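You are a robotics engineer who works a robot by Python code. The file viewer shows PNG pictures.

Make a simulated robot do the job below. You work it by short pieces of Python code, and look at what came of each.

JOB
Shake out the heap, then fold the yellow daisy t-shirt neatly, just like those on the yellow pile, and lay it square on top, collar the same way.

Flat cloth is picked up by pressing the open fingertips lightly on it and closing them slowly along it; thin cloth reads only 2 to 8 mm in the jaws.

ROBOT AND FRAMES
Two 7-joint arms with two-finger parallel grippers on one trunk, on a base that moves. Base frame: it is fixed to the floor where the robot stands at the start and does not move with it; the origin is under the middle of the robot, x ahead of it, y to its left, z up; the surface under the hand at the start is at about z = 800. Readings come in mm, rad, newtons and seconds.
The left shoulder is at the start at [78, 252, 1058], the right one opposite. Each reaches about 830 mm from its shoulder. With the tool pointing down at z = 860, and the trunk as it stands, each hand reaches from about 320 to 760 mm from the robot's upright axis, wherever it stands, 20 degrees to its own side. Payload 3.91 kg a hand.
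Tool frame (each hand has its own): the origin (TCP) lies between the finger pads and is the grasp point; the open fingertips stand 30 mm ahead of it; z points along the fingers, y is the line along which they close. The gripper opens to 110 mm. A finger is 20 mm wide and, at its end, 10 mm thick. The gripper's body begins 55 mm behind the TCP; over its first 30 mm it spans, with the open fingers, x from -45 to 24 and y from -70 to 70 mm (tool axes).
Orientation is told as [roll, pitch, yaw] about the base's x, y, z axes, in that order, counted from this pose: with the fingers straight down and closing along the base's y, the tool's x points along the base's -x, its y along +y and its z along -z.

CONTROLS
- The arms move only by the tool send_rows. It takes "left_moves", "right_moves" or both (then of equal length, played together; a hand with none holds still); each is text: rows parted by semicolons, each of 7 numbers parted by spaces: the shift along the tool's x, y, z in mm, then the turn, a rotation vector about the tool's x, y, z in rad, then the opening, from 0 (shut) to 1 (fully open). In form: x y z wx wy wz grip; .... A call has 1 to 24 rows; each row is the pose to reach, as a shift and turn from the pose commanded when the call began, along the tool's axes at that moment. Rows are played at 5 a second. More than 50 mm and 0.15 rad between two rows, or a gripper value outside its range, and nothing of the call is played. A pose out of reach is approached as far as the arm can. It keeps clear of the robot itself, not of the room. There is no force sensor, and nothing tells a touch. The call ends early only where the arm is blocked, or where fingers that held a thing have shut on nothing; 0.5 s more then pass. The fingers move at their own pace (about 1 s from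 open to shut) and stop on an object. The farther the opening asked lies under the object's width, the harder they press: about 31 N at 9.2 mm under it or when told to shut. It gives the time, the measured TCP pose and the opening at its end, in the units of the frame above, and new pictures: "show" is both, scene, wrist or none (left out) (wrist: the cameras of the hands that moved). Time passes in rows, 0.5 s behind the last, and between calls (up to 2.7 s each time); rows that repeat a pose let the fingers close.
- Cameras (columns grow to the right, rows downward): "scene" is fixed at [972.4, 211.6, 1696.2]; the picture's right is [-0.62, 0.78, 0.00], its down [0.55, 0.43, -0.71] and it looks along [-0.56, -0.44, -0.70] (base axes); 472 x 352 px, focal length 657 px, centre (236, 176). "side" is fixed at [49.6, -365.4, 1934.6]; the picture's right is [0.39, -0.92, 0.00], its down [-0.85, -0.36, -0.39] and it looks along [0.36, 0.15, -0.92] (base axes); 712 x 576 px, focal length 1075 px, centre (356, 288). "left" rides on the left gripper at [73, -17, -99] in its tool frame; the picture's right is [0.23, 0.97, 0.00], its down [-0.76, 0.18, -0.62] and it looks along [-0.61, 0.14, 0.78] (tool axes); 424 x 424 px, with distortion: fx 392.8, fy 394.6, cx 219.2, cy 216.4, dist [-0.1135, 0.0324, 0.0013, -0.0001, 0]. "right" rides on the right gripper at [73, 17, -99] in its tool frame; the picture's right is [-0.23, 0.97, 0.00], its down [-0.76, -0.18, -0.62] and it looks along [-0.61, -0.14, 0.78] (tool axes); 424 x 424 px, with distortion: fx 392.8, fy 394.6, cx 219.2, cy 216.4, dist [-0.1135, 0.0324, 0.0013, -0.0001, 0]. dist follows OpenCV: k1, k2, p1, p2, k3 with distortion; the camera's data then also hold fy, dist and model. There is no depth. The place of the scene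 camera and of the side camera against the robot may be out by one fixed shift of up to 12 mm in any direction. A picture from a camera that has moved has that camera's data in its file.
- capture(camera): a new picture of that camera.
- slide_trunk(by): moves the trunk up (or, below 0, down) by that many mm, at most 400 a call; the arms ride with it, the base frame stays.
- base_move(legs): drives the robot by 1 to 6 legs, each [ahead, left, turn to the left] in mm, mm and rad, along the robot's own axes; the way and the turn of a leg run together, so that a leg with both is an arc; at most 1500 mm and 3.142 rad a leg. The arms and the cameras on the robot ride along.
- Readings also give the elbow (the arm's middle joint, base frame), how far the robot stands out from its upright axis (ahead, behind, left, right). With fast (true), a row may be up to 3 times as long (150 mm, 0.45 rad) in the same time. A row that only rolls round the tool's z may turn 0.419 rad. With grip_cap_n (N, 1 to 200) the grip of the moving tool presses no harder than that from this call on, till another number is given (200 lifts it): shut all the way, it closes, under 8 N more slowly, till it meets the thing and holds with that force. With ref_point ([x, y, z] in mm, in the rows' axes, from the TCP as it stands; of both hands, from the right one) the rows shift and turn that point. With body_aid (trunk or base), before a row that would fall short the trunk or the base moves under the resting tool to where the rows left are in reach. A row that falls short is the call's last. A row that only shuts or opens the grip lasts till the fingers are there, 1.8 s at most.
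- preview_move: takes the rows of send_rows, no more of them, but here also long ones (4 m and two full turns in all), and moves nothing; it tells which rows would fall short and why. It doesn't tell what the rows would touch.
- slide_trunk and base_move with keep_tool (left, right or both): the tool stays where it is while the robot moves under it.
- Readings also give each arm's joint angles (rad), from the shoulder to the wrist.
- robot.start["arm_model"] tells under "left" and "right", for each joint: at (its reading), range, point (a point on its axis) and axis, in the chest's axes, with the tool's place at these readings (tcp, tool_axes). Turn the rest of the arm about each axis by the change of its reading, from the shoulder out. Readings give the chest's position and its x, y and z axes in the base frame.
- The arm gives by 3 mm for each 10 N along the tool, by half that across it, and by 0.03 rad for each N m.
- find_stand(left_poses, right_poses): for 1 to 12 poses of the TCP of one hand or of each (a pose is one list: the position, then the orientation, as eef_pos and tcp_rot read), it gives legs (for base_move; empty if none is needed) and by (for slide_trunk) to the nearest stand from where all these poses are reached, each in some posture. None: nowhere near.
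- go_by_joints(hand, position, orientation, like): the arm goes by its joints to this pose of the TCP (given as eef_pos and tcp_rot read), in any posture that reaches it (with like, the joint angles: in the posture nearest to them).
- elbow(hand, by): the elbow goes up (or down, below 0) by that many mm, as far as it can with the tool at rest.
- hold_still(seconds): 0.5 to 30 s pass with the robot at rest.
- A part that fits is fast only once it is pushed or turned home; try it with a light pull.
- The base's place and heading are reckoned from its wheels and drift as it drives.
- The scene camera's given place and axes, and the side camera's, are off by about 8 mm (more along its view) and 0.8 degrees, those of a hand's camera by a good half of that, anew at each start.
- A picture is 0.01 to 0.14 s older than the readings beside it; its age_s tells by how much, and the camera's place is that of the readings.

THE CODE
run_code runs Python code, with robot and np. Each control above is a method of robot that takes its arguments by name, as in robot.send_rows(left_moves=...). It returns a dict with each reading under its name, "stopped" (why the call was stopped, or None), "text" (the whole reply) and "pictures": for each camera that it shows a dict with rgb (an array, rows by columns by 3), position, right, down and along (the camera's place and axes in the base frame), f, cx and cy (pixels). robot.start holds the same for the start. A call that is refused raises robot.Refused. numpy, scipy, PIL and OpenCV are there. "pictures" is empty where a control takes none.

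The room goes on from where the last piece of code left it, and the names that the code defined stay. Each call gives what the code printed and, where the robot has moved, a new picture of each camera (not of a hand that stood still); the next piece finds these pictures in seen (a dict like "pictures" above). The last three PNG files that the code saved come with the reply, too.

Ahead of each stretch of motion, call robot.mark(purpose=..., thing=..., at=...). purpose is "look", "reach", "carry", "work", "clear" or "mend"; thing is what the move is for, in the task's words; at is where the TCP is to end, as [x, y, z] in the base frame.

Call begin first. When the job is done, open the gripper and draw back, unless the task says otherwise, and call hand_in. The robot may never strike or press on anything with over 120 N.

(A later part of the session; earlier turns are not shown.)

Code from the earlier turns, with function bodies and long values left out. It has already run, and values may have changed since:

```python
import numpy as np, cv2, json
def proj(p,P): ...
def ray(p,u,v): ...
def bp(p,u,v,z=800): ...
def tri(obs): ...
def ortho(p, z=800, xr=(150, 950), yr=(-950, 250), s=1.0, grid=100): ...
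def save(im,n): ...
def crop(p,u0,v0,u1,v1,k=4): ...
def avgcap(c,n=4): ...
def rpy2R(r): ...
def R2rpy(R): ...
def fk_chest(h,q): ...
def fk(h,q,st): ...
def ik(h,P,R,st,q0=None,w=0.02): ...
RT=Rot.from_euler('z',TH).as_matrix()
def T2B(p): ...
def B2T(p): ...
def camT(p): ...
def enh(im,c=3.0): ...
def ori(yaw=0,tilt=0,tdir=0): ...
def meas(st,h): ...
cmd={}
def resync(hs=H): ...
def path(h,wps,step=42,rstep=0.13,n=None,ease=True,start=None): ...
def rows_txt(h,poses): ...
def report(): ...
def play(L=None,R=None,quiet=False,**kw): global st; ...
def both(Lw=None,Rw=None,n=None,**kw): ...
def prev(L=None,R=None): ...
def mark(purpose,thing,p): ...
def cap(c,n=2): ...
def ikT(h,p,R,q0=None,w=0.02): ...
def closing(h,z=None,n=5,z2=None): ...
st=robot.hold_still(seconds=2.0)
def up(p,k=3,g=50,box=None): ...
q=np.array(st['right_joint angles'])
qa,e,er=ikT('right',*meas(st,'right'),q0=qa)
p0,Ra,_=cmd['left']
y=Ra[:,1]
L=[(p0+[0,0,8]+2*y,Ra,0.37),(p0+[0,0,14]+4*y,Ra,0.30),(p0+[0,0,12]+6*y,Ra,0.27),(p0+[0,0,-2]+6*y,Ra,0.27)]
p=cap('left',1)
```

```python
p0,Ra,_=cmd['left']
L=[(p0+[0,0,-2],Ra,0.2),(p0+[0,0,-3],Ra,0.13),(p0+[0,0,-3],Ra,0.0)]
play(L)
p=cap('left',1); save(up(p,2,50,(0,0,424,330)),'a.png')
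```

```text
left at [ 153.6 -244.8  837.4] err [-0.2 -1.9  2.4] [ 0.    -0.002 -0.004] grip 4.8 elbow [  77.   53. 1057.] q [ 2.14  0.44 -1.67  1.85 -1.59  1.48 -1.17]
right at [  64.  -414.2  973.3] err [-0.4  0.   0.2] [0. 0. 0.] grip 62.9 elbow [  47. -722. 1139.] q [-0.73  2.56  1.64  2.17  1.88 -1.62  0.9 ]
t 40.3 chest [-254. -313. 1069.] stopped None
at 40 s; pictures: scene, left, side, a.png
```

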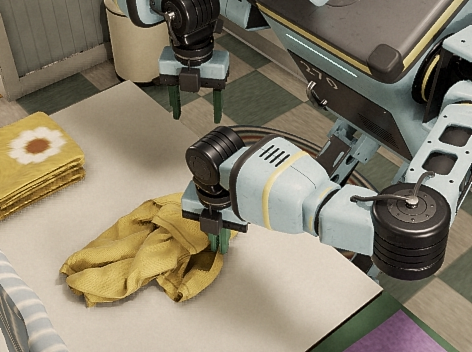

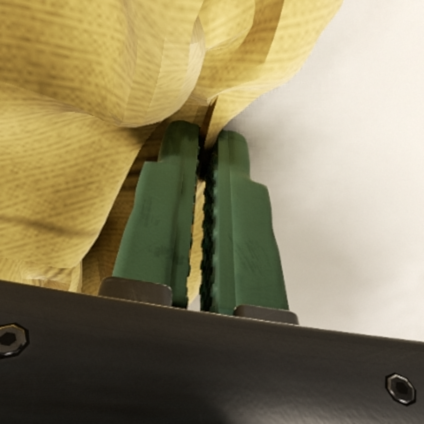

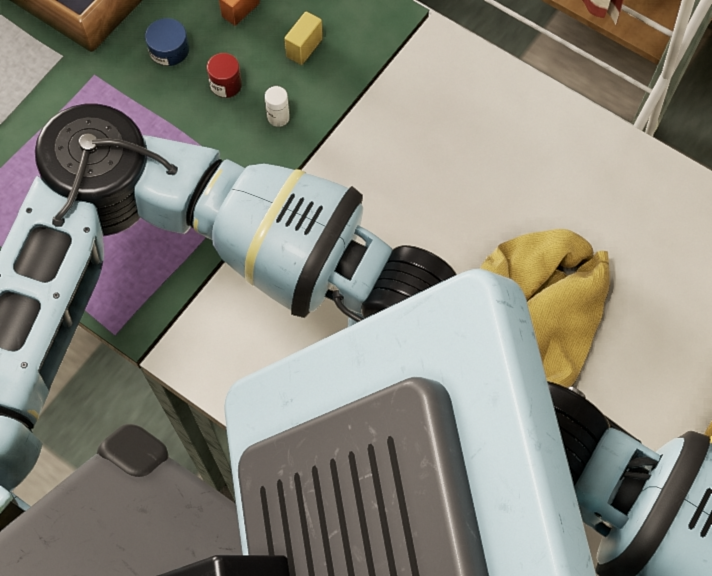

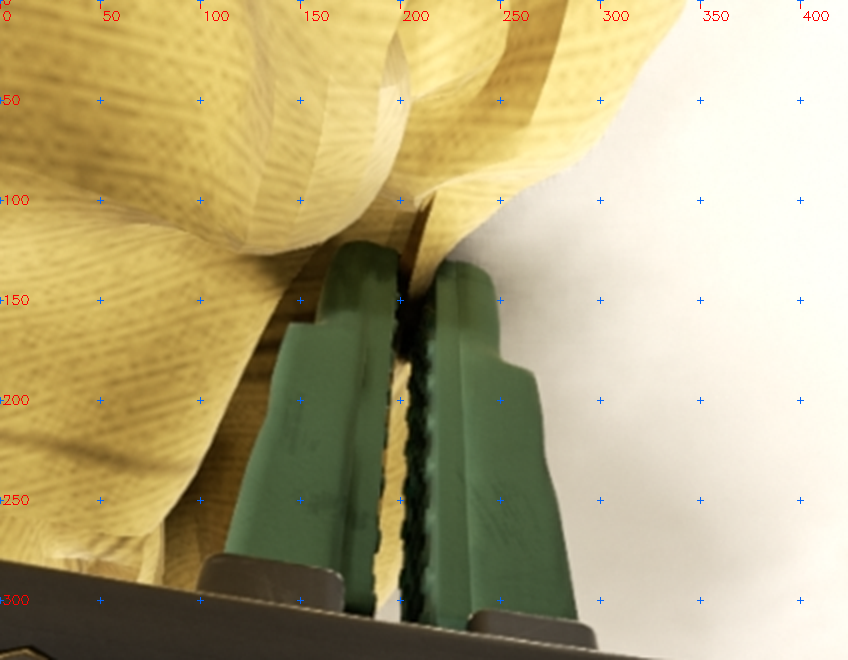

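```python
mark('work','spread the t-shirt by its shoulder',[105,-90,900])
L=path('left',[([140,-205,868],ori(42),0),([105,-90,900],ori(82),0)],step=35)
play(L)
T6={c:cap(c,2) for c in ['scene','left','right']}
save(np.hstack([up(T6['left'],2,50,(0,0,424,330)),up(T6['right'],2,50,(0,0,424,330))]),'a.png')
save(np.hstack([ortho(T6[c],825,(0,420),(-440,-20),2.2,50) for c in ['right','scene']]),'b.png')
```

```text
left at [104.7 -91.9 900.2] err [-0.3 -1.9  0.2] [ 0.003 -0.002 -0.002] grip 2.6 elbow [ -19.  190. 1087.] q [ 2.26  0.94 -1.62  2.2  -1.48  1.57 -0.46]
right at [  64.1 -414.1  973.3] err [-0.3  0.1  0.2] [0.002 0.001 0.   ] grip 62.9 elbow [  47. -722. 1141.] q [-0.74  2.56  1.64  2.18  1.87 -1.61  0.9 ]
t 42.4 chest [-254. -313. 1071.] stopped None
at 43 s; pictures: scene, left, side, a.png, b.png
```

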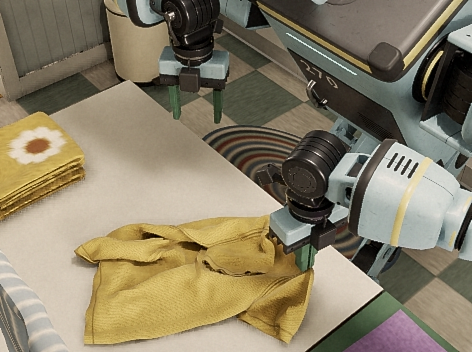

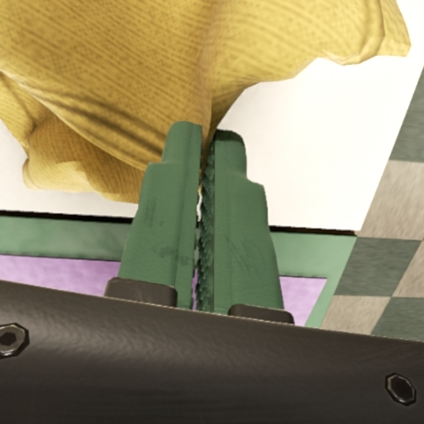

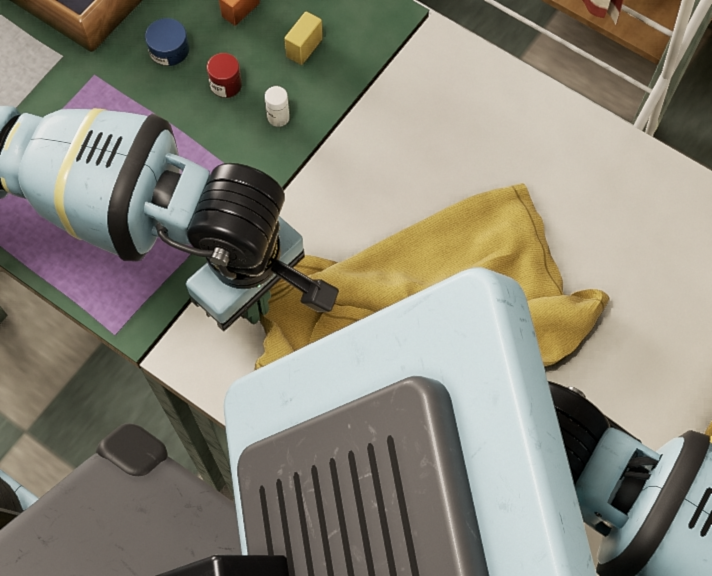

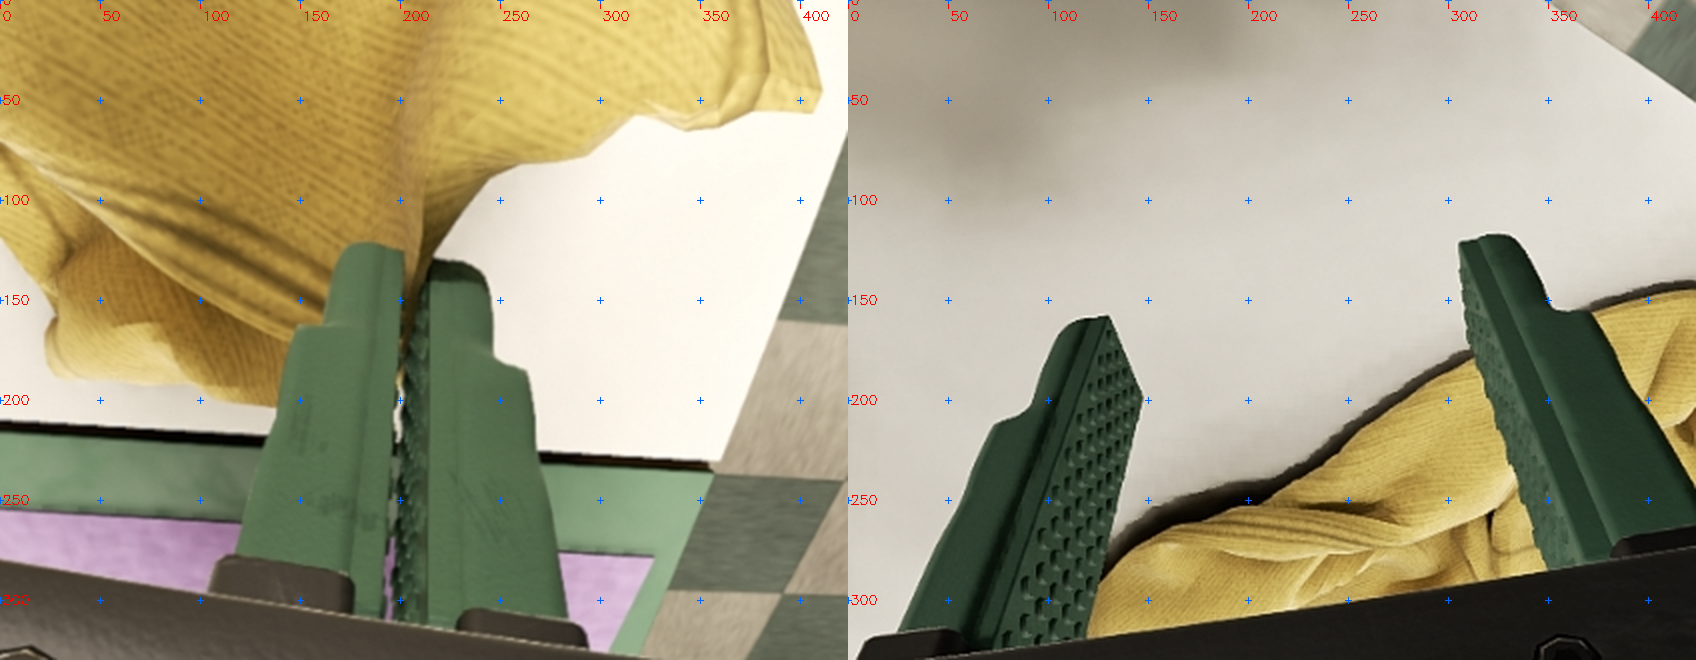

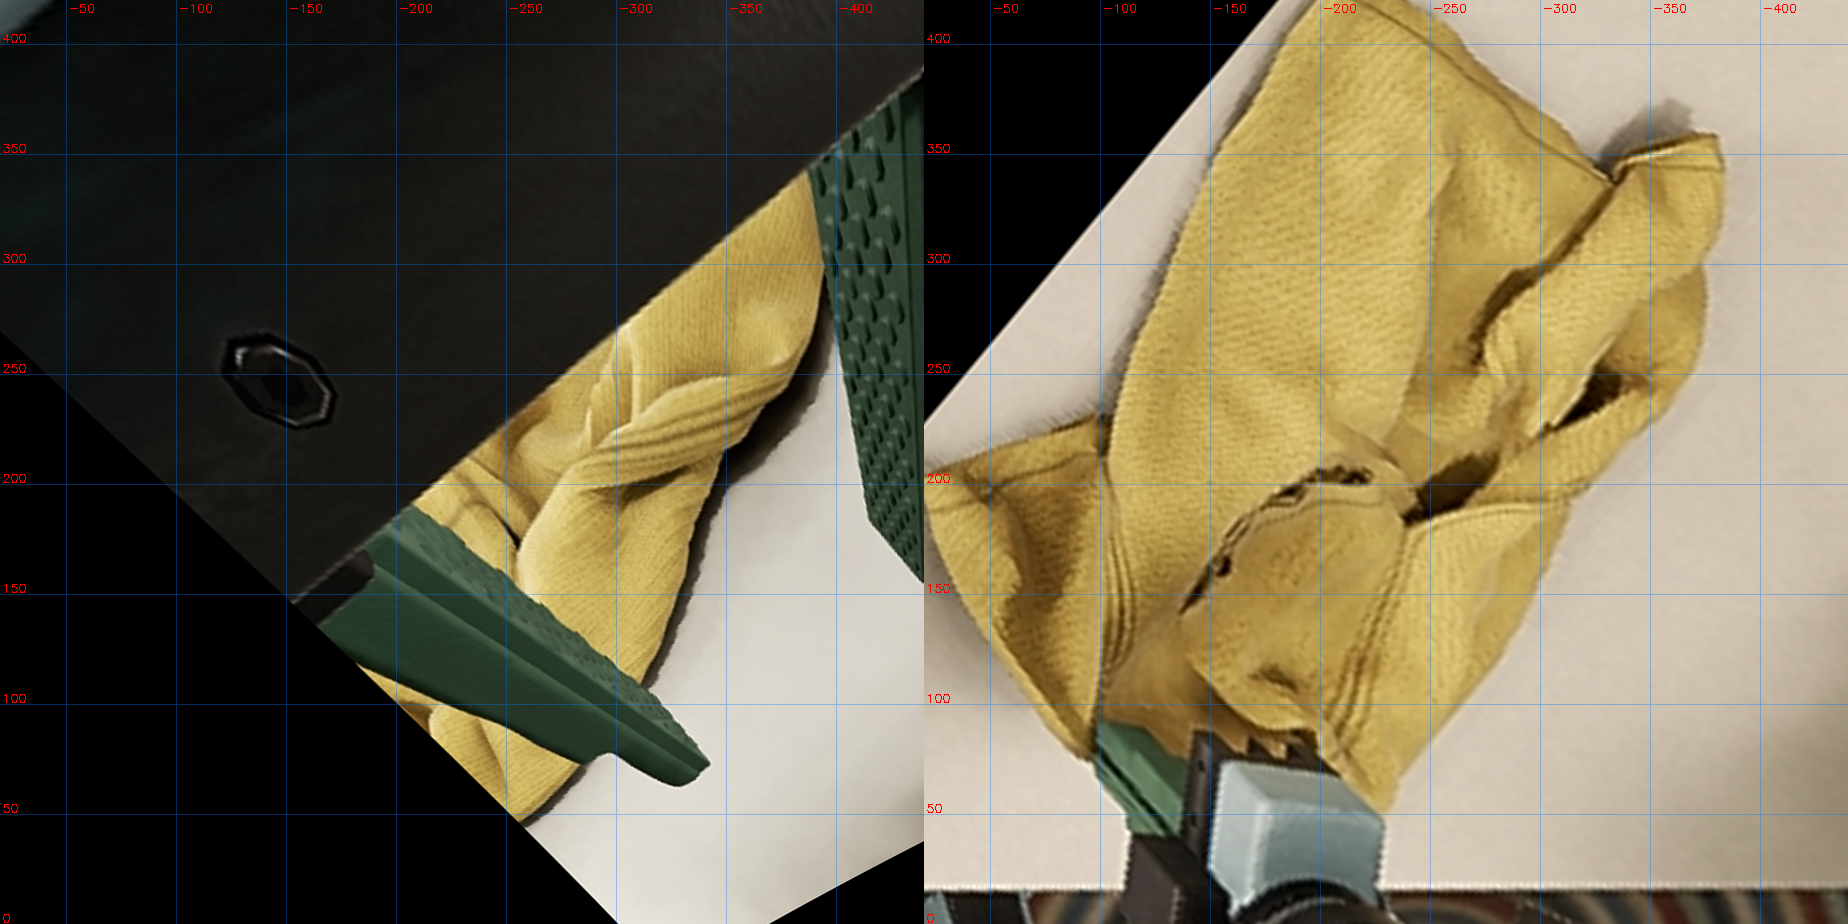

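```python
Pg=np.array([72,-228,950.]); Rg=ori(50,15,60)
qg,e,er=ikT('right',Pg,Rg,q0=qa); print(qg.round(2),e,er)
q=np.array(st['right_joint angles'])
for a in np.linspace(0,1,9):
    p,R,pts=fk('right',q+(qg-q)*a,st); print(B2T(p).round(),(RT.T@R)[:,2].round(2),B2T(pts[3]).round())
mark('reach','right-hand shoulder of the t-shirt',Pg)
play(path('left',[([105,-88,900],ori(85,40,-90),0)]))
def gbj(h,P,R,like,g=None):
    global st
    try:
        st=robot.go_by_joints(hand=h,position=[float(x) for x in T2B(P)],orientation=[float(x) for x in R2rpy(RT@R)],like=[float(x) for x in like])
    except robot.Refused as e:
        print('refused',e); return False
    cmd[h]=[np.array(P,float),R,cmd[h][2]]; report(); return True
gbj('right',Pg,Rg,qg)
```

```text
[ 2.35  0.13 -1.54  1.93  1.61 -1.37  0.95] 0.00234169833584397 4.8920342119261e-06
[  64. -414.  973.] [ 0.  0. -1.] [  47. -722. 1140.]
[ 122. -553. 1004.] [ 0.13 -0.12 -0.98] [ -46. -804. 1194.]
[ 122. -678. 1018.] [ 0.19 -0.07 -0.98] [-145. -865. 1175.]
[ 110. -737.  985.] [ 0.24  0.13 -0.96] [-203. -896. 1094.]
[ 128. -703.  936.] [ 0.26  0.4  -0.88] [-189. -889.  996.]
[ 165. -585.  923.] [ 0.18  0.62 -0.76] [-109. -846.  933.]
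[ 168. -430.  953.] [ 0.03  0.68 -0.73] [  -3. -772.  941.]
[ 120. -295.  975.] [-0.04  0.54 -0.84] [  75. -678. 1019.]
[  72. -228.  950.] [ 0.13  0.22 -0.97] [  90. -576. 1132.]
left at [105.1 -89.  900.7] err [ 0.1 -1.   0.7] [-0.002 -0.001  0.001] grip 2.6 elbow [-116.  250. 1046.] q [ 2.    1.28 -1.46  2.16 -1.12  1.06 -0.92]
right at [  64.1 -414.2  973.4] err [-0.3  0.   0.3] [0.002 0.001 0.   ] grip 62.9 elbow [  47. -722. 1141.] q [-0.74  2.56  1.64  2.18  1.87 -1.61  0.9 ]
t 44.6 chest [-254. -313. 1071.] stopped None
left at [105.1 -89.  900. ] err [ 0.1 -1.  -0. ] [-0.     0.     0.002] grip 2.6 elbow [-115.  250. 1050.] q [ 2.06  1.28 -1.52  2.16 -1.11  1.04 -0.92]
right at [  72.2 -228.2  950. ] err [ 0.2 -0.2 -0. ] [-0.002  0.002 -0.001] grip 62.9 elbow [  90. -577. 1133.] q [ 2.36  0.13 -1.54  1.92  1.62 -1.36  0.95]
t 52.4 chest [-254. -313. 1069.] stopped None
at 53 s; pictures: scene, right, left, side
```

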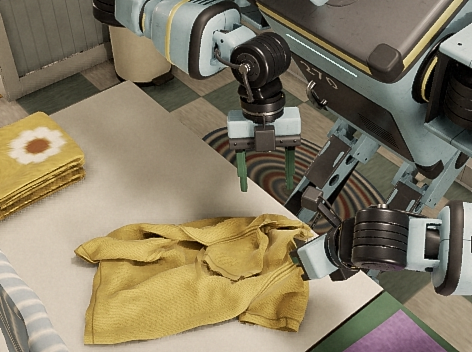

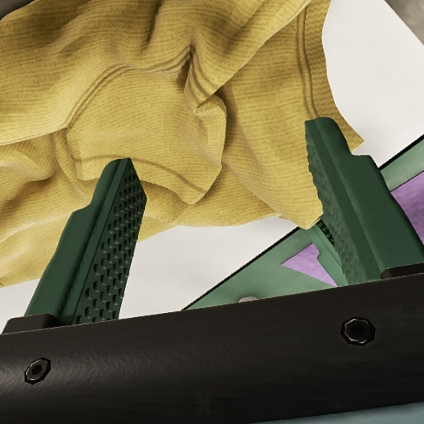

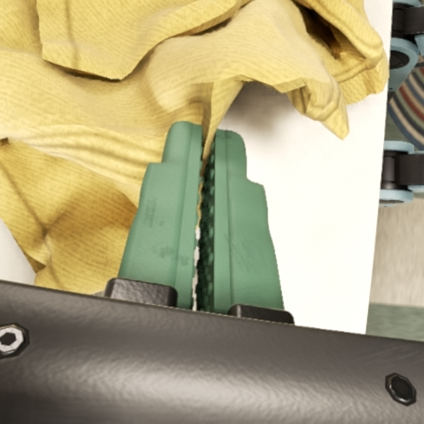

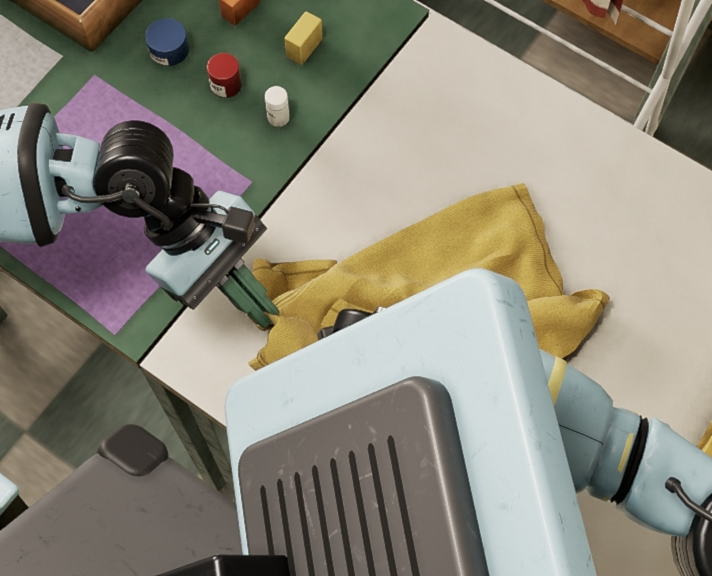

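```python
T7={c:cap(c,2) for c in ['scene','left','right']}
save(up(T7['right'],4,25,(30,0,370,260)),'a.png'); save(up(T7['left'],3,25,(0,0,424,200)),'b.png')
save(np.hstack([ortho(T7[c],825,(0,260),(-300,-70),2.8,50) for c in ['right','left','scene']]),'c.png')
```

```text
at 53 s; pictures: a.png, b.png, c.png
```

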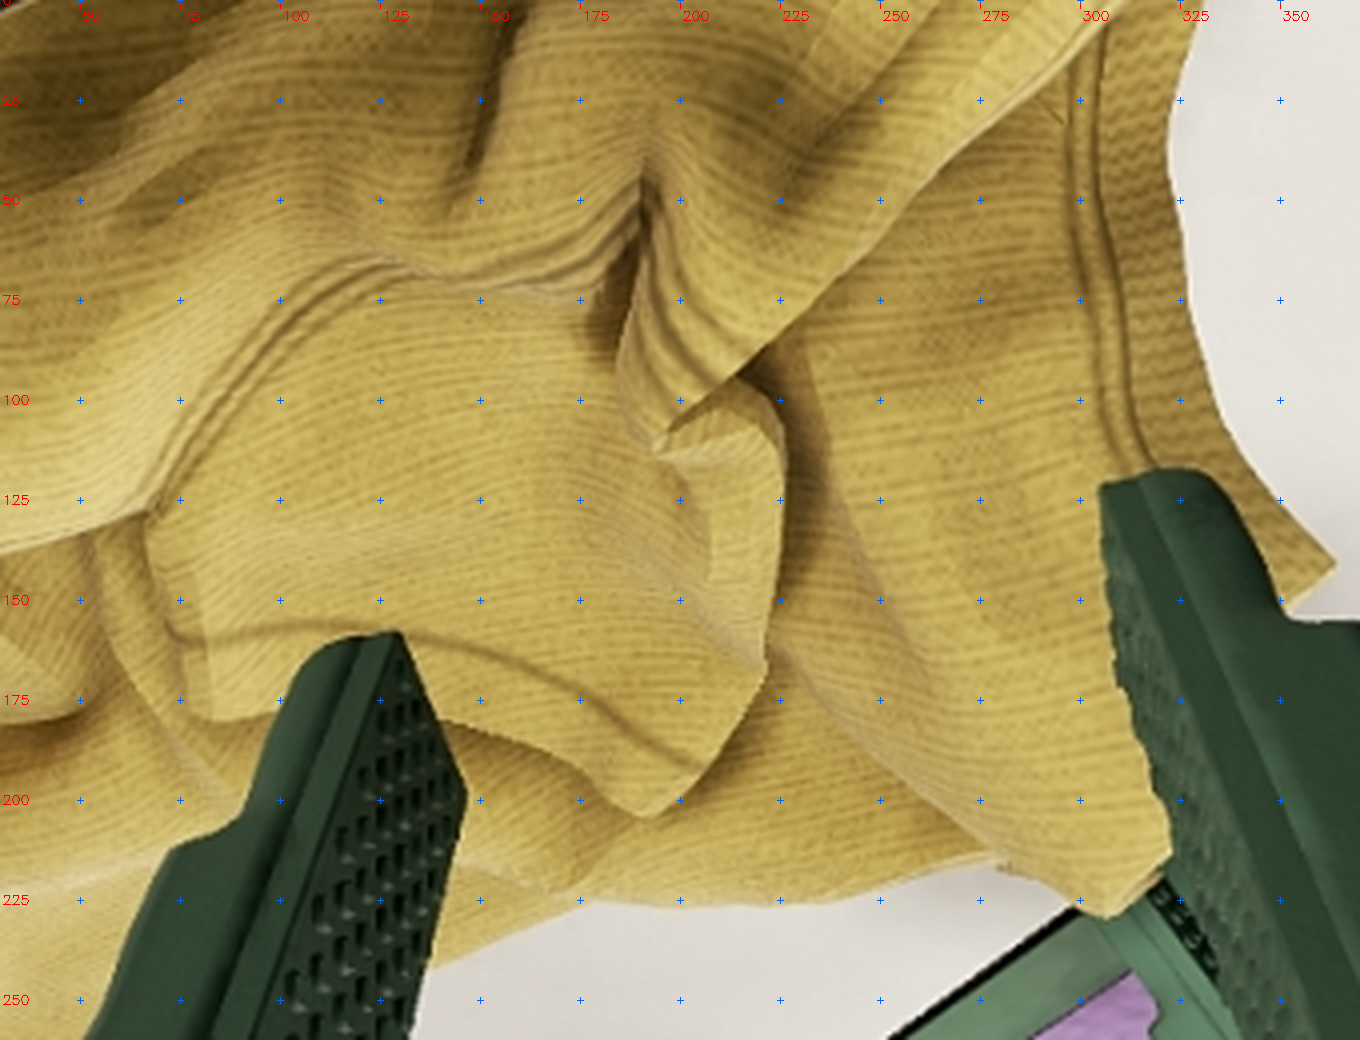

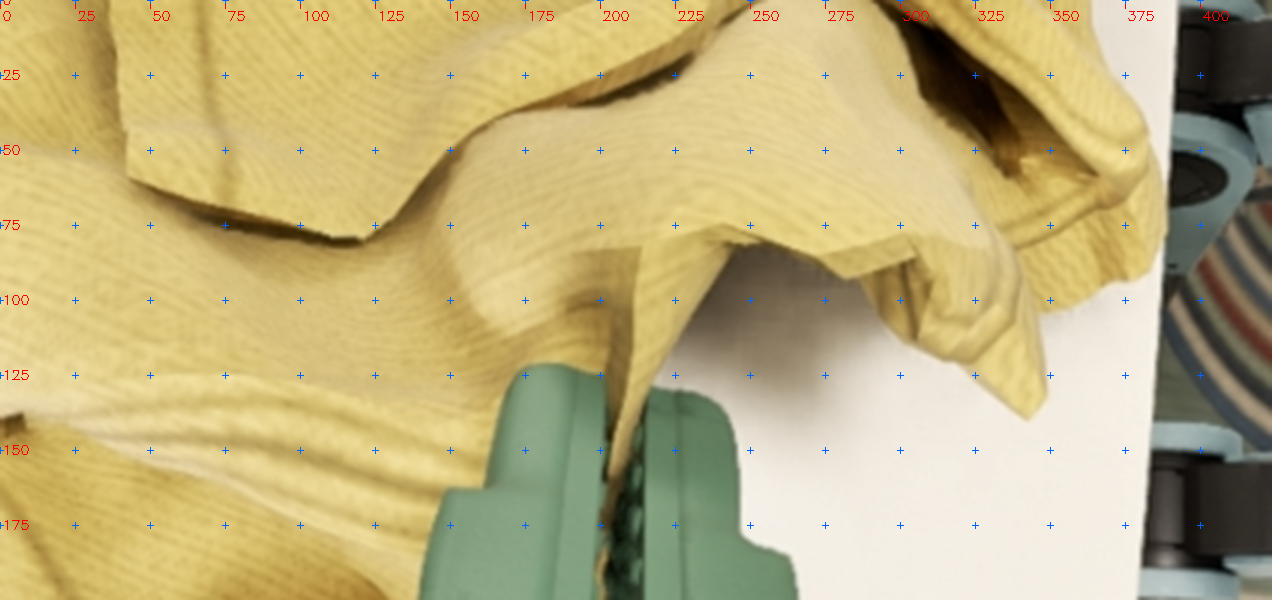

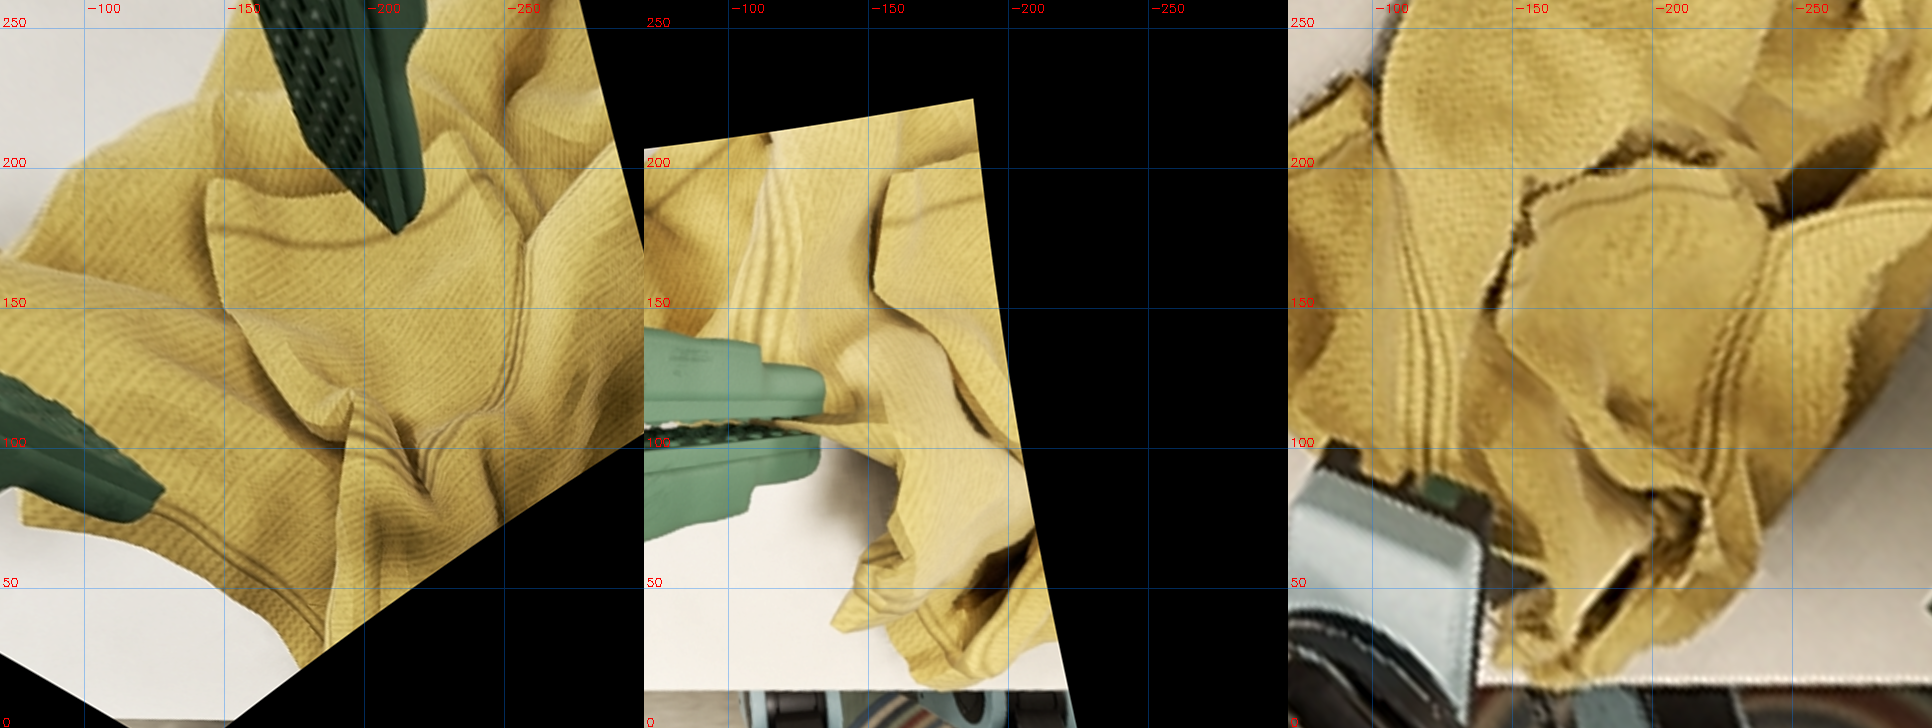

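```python
print(tri([(T7['right'],194,112),(T7['scene'],*proj(T7['scene'],[82,-218,825]))]))
mark('reach','right-hand shoulder of the t-shirt',[92,-208,864])
play(None,path('right',[([91,-209,892],ori(-12),0.30)]))
T8={c:cap(c,1) for c in ['right','left']}
save(up(T8['right'],3,25,(0,0,424,330)),'a.png'); save(up(T8['left'],3,25,(0,0,424,200)),'b.png')
```

```text
(array([ 101.01016033, -204.86824584,  851.52870313]), [array([ 8.8, -1.6]), array([-2.9, -0.4])])
left at [105.1 -89.1 900.1] err [ 0.1 -1.1  0.1] [-0.    -0.002  0.001] grip 2.6 elbow [-115.  250. 1050.] q [ 2.06  1.28 -1.52  2.16 -1.11  1.04 -0.92]
right at [  90.3 -209.5  891.6] err [-0.7 -0.5 -0.4] [-0.004  0.003 -0.001] grip 33.8 elbow [  89. -516. 1113.] q [ 2.32 -0.06 -1.67  1.62  1.75 -1.45  1.87]
t 54.9 chest [-254. -313. 1069.] stopped None
at 55 s; pictures: scene, right, side, a.png, b.png
```

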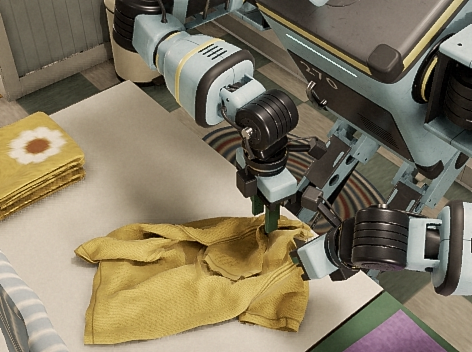

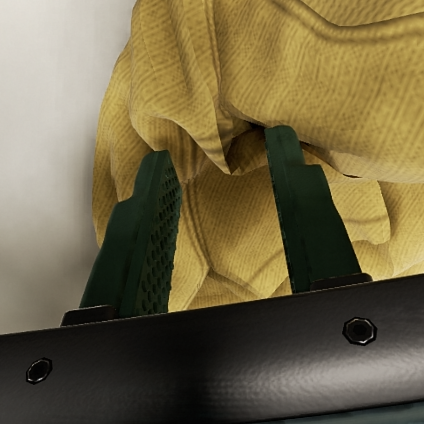

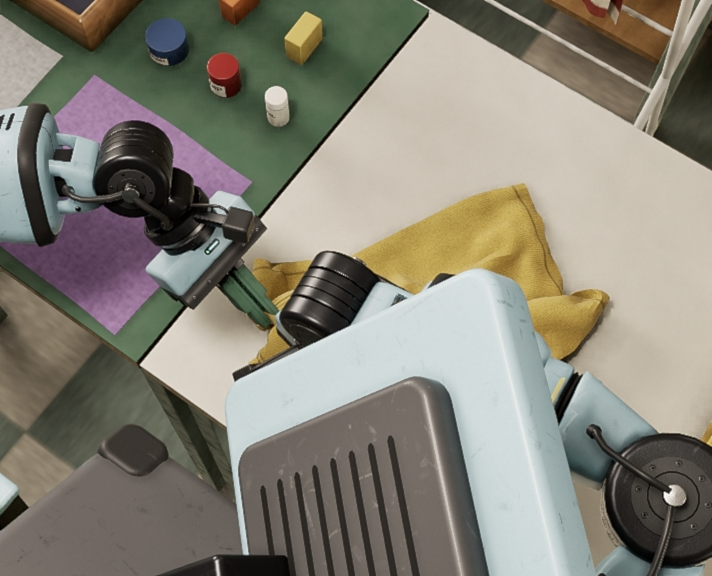

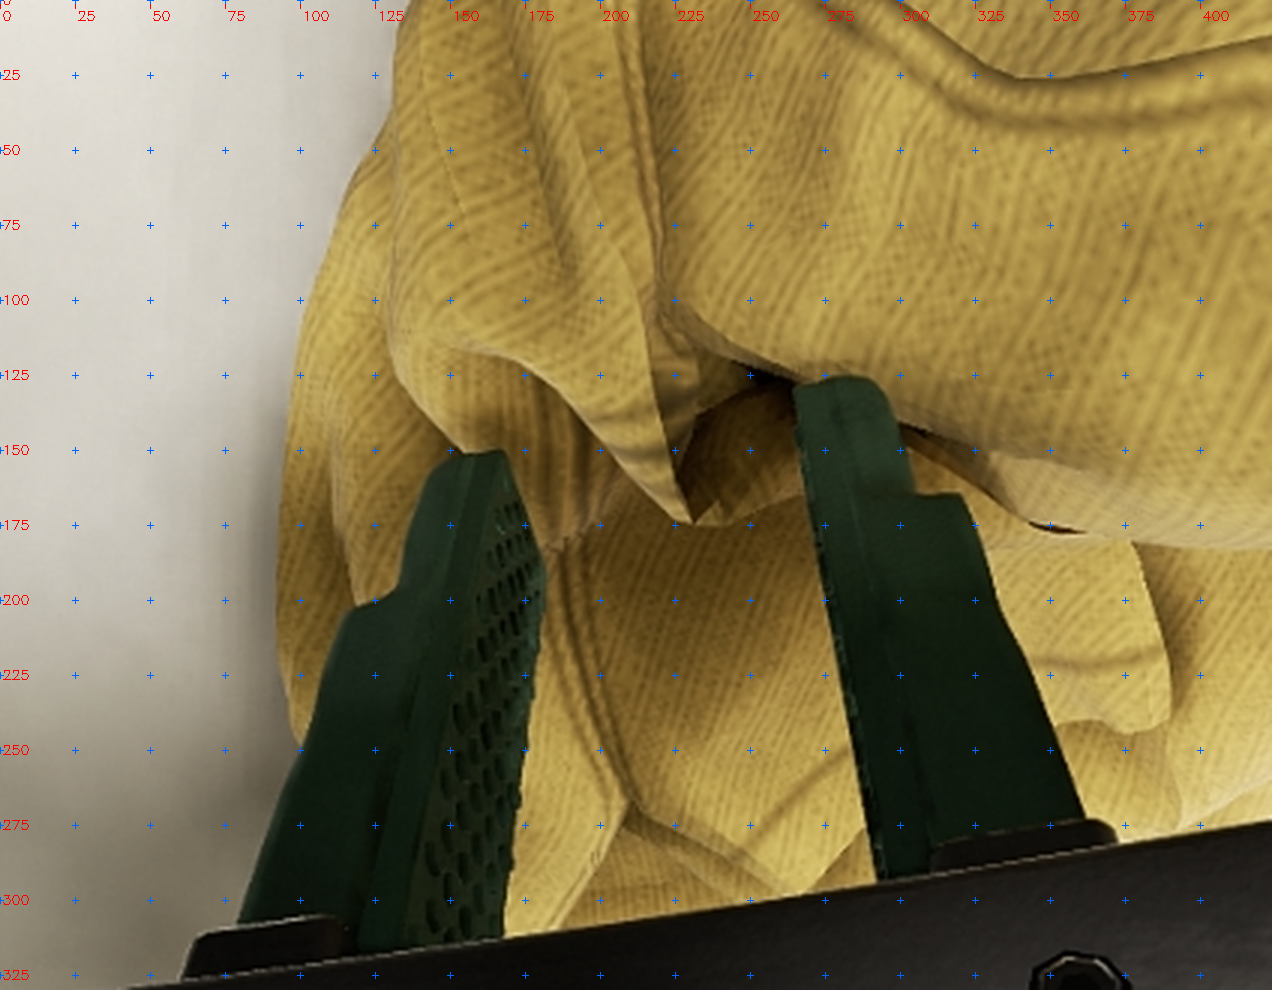

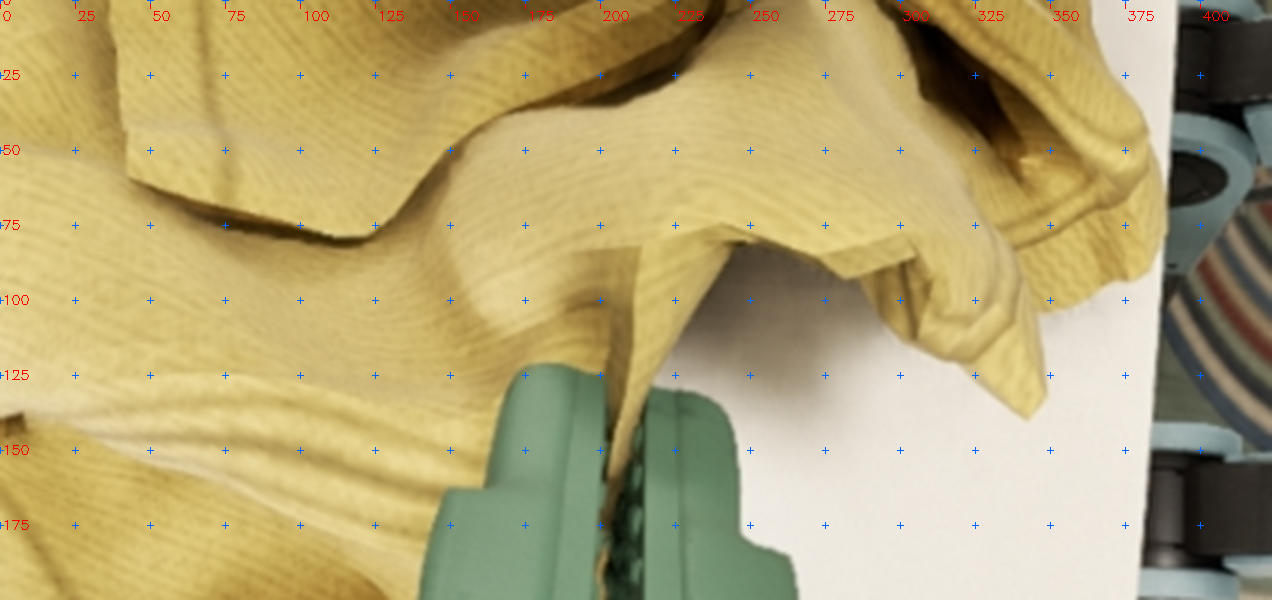

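```python
print(tri([(T7['right'],194,112),(T8['right'],230,174)]))
print(tri([(T7['right'],67,129),(T8['right'],210,268)]))
print(tri([(T7['right'],192,204),(T8['right'],386,243)]))
print(tri([(T7['right'],191,45),(T8['right'],160,116)]))
p,R=meas(st,'right')
for sg in [-1,1]: print(proj(T8['right'],p+30*R[:,2]+10*R[:,0]+sg*16.9*R[:,1]))
```

```text
(array([ 102.412801  , -209.98573642,  855.02243564]), [array([ 0. , -0.1]), array([0. , 0.1])])
(array([ 177.02923956, -256.38467709,  822.63746931]), [array([-0.2,  0.7]), array([-0.3, -0.7])])
(array([ 181.16172548, -156.62787411,  841.43612724]), [array([-0.4,  1.5]), array([-1., -2.])])
(array([  75.18518832, -228.30457375,  840.9597532 ]), [array([ 2.4, -3.4]), array([1.7, 4.8])])
[166.93335101 144.46745229]
[257.59803984 125.22780288]
at 55 s; pictures: none, as the robot has not moved
```

```python
play(None,path('right',[([95,-212,865],ori(-12),0.27)],step=16))
p=cap('right',1); save(up(p,3,25,(0,0,424,330)),'a.png')
```

```text
left at [105.1 -89.1 900.1] err [ 0.1 -1.1  0.1] [-0.    -0.002  0.001] grip 2.6 elbow [-115.  250. 1049.] q [ 2.06  1.28 -1.52  2.16 -1.11  1.04 -0.92]
right at [  95.  -212.1  864.7] err [ 0.  -0.1 -0.3] [-0.005  0.001  0.001] grip 30.2 elbow [  92. -516. 1103.] q [ 2.29 -0.06 -1.73  1.62  1.72 -1.4   1.86]
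t 55.9 chest [-253. -313. 1068.] stopped None
at 56 s; pictures: scene, right, side, a.png
```

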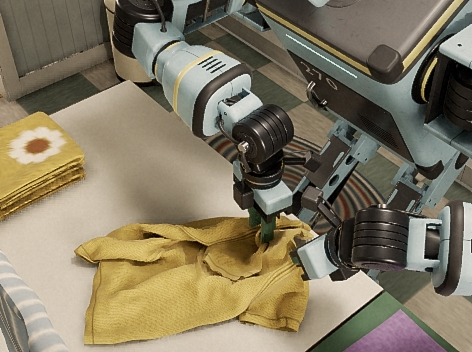

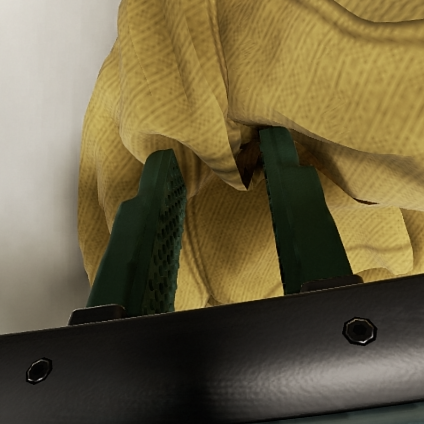

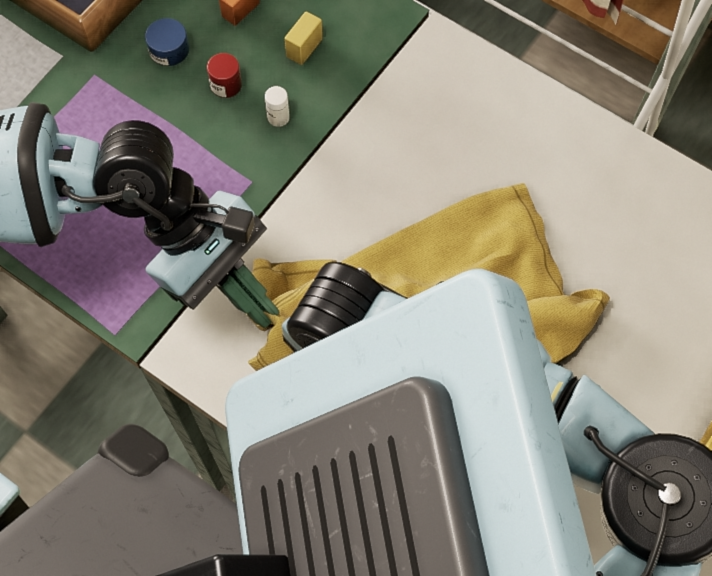

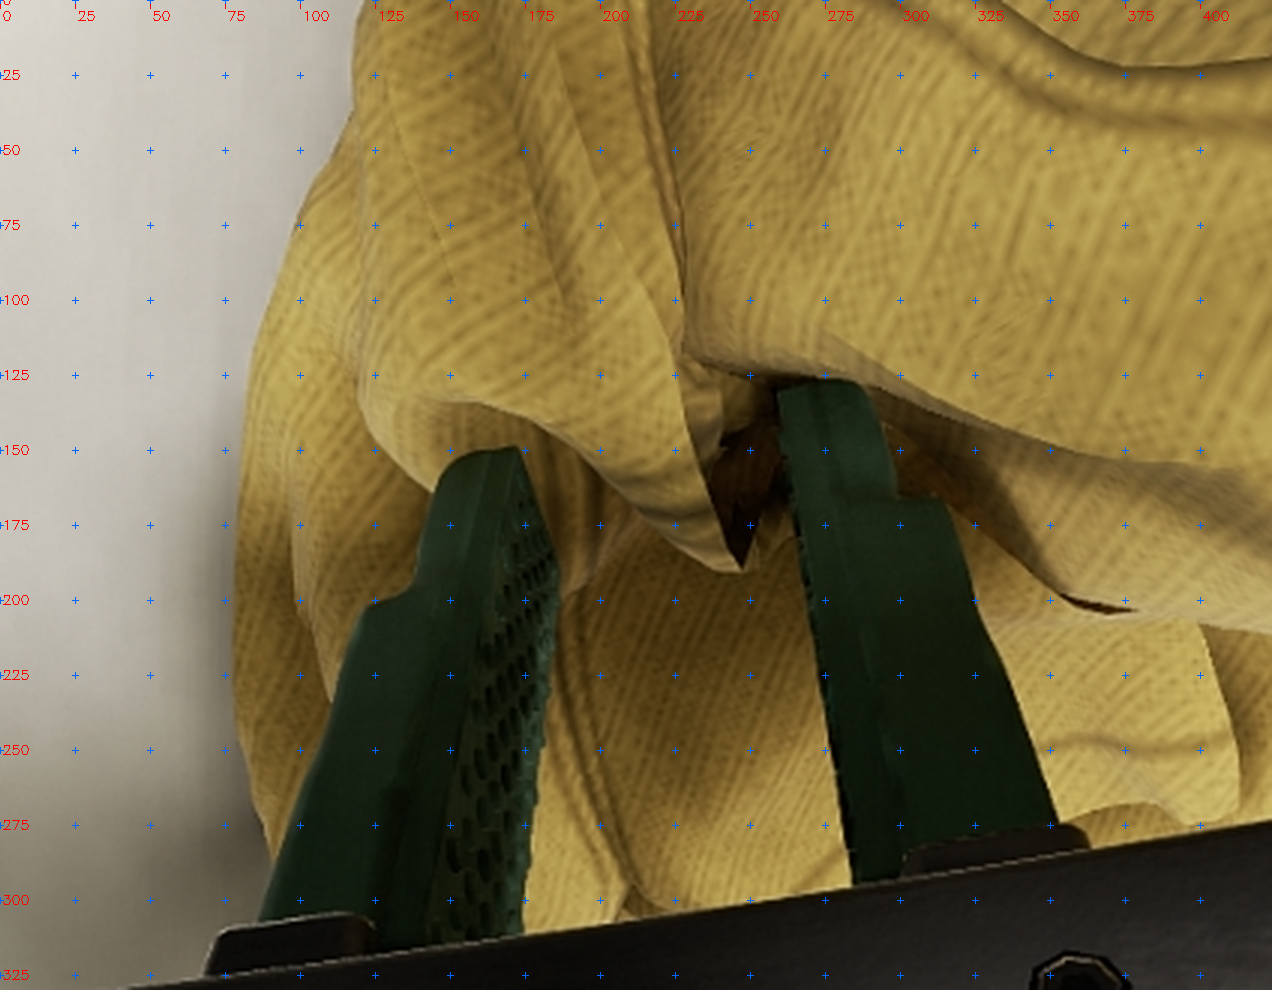

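```python
p0,Ra,_=cmd['right']
play(None,[(p0+[0,0,-4],Ra,0.22),(p0+[0,0,-7],Ra,0.13),(p0+[0,0,-7],Ra,0.0)])
p=cap('right',1); save(up(p,2,50,(0,0,424,330)),'a.png')
```

```text
left at [105.1 -89.1 900.1] err [ 0.1 -1.1  0.1] [-0.    -0.002  0.001] grip 2.6 elbow [-115.  250. 1049.] q [ 2.06  1.28 -1.52  2.16 -1.11  1.04 -0.92]
right at [  95.3 -212.4  858.2] err [ 0.3 -0.4  0.2] [-0.003 -0.001  0.001] grip 3.4 elbow [  92. -516. 1099.] q [ 2.28 -0.06 -1.74  1.62  1.7  -1.4   1.87]
t 62.0 chest [-254. -313. 1068.] stopped None
at 62 s; pictures: scene, right, side, a.png
```

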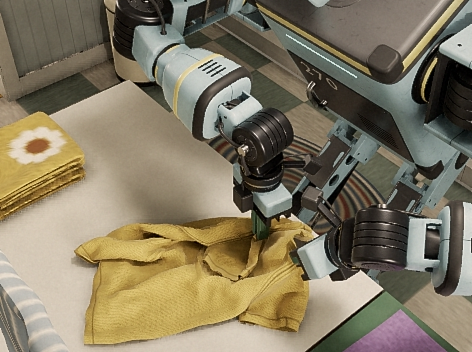

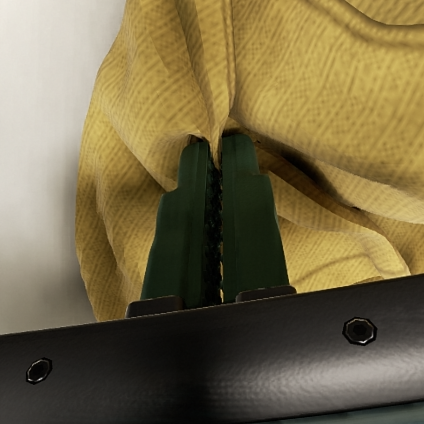

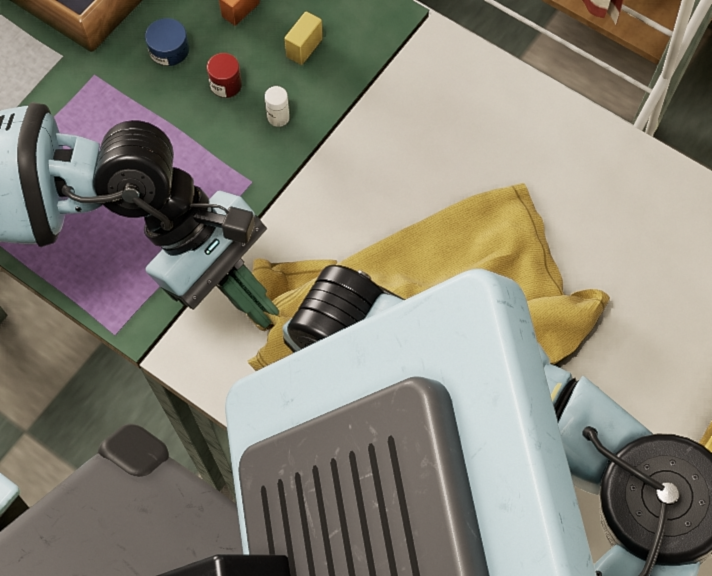

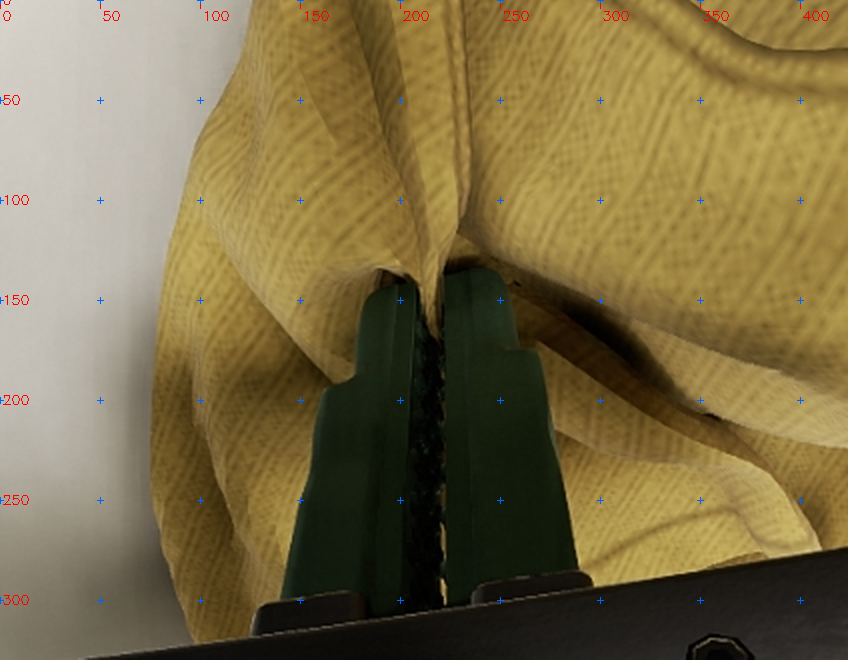

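```python
mark('work','shake out the t-shirt by its shoulders',[170,-418,1030])
L,R=both([([115,-110,930],ori(88,32,-75),0),([170,-182,1030],ori(90,25,-30),0)],[([105,-262,925],ori(-32,3,0),0),([170,-418,1030],ori(-88,25,30),0)],step=36)
print(len(L)); prev(L,R); play(L,R)
T9={c:cap(c,1) for c in ['scene']}
save(up(T9['scene'],3,50,(0,40,400,352)),'a.png')
```

```text
12
every row is in reach
left at [ 169.6 -182.7 1030.6] err [-0.4 -0.7  0.6] [-0.    -0.     0.002] grip 2.6 elbow [  10.  147. 1142.] q [ 2.45  0.76 -1.46  2.08 -1.54  1.44 -0.21]
right at [ 170.2 -418.6 1030. ] err [ 0.2 -0.6 -0. ] [0.002 0.002 0.001] grip 3.4 elbow [  14. -754. 1174.] q [ 2.58  0.7  -1.61  2.06  1.65 -1.33  2.94]
t 64.8 chest [-254. -313. 1069.] stopped None
at 66 s; pictures: scene, right, left, side, a.png
```

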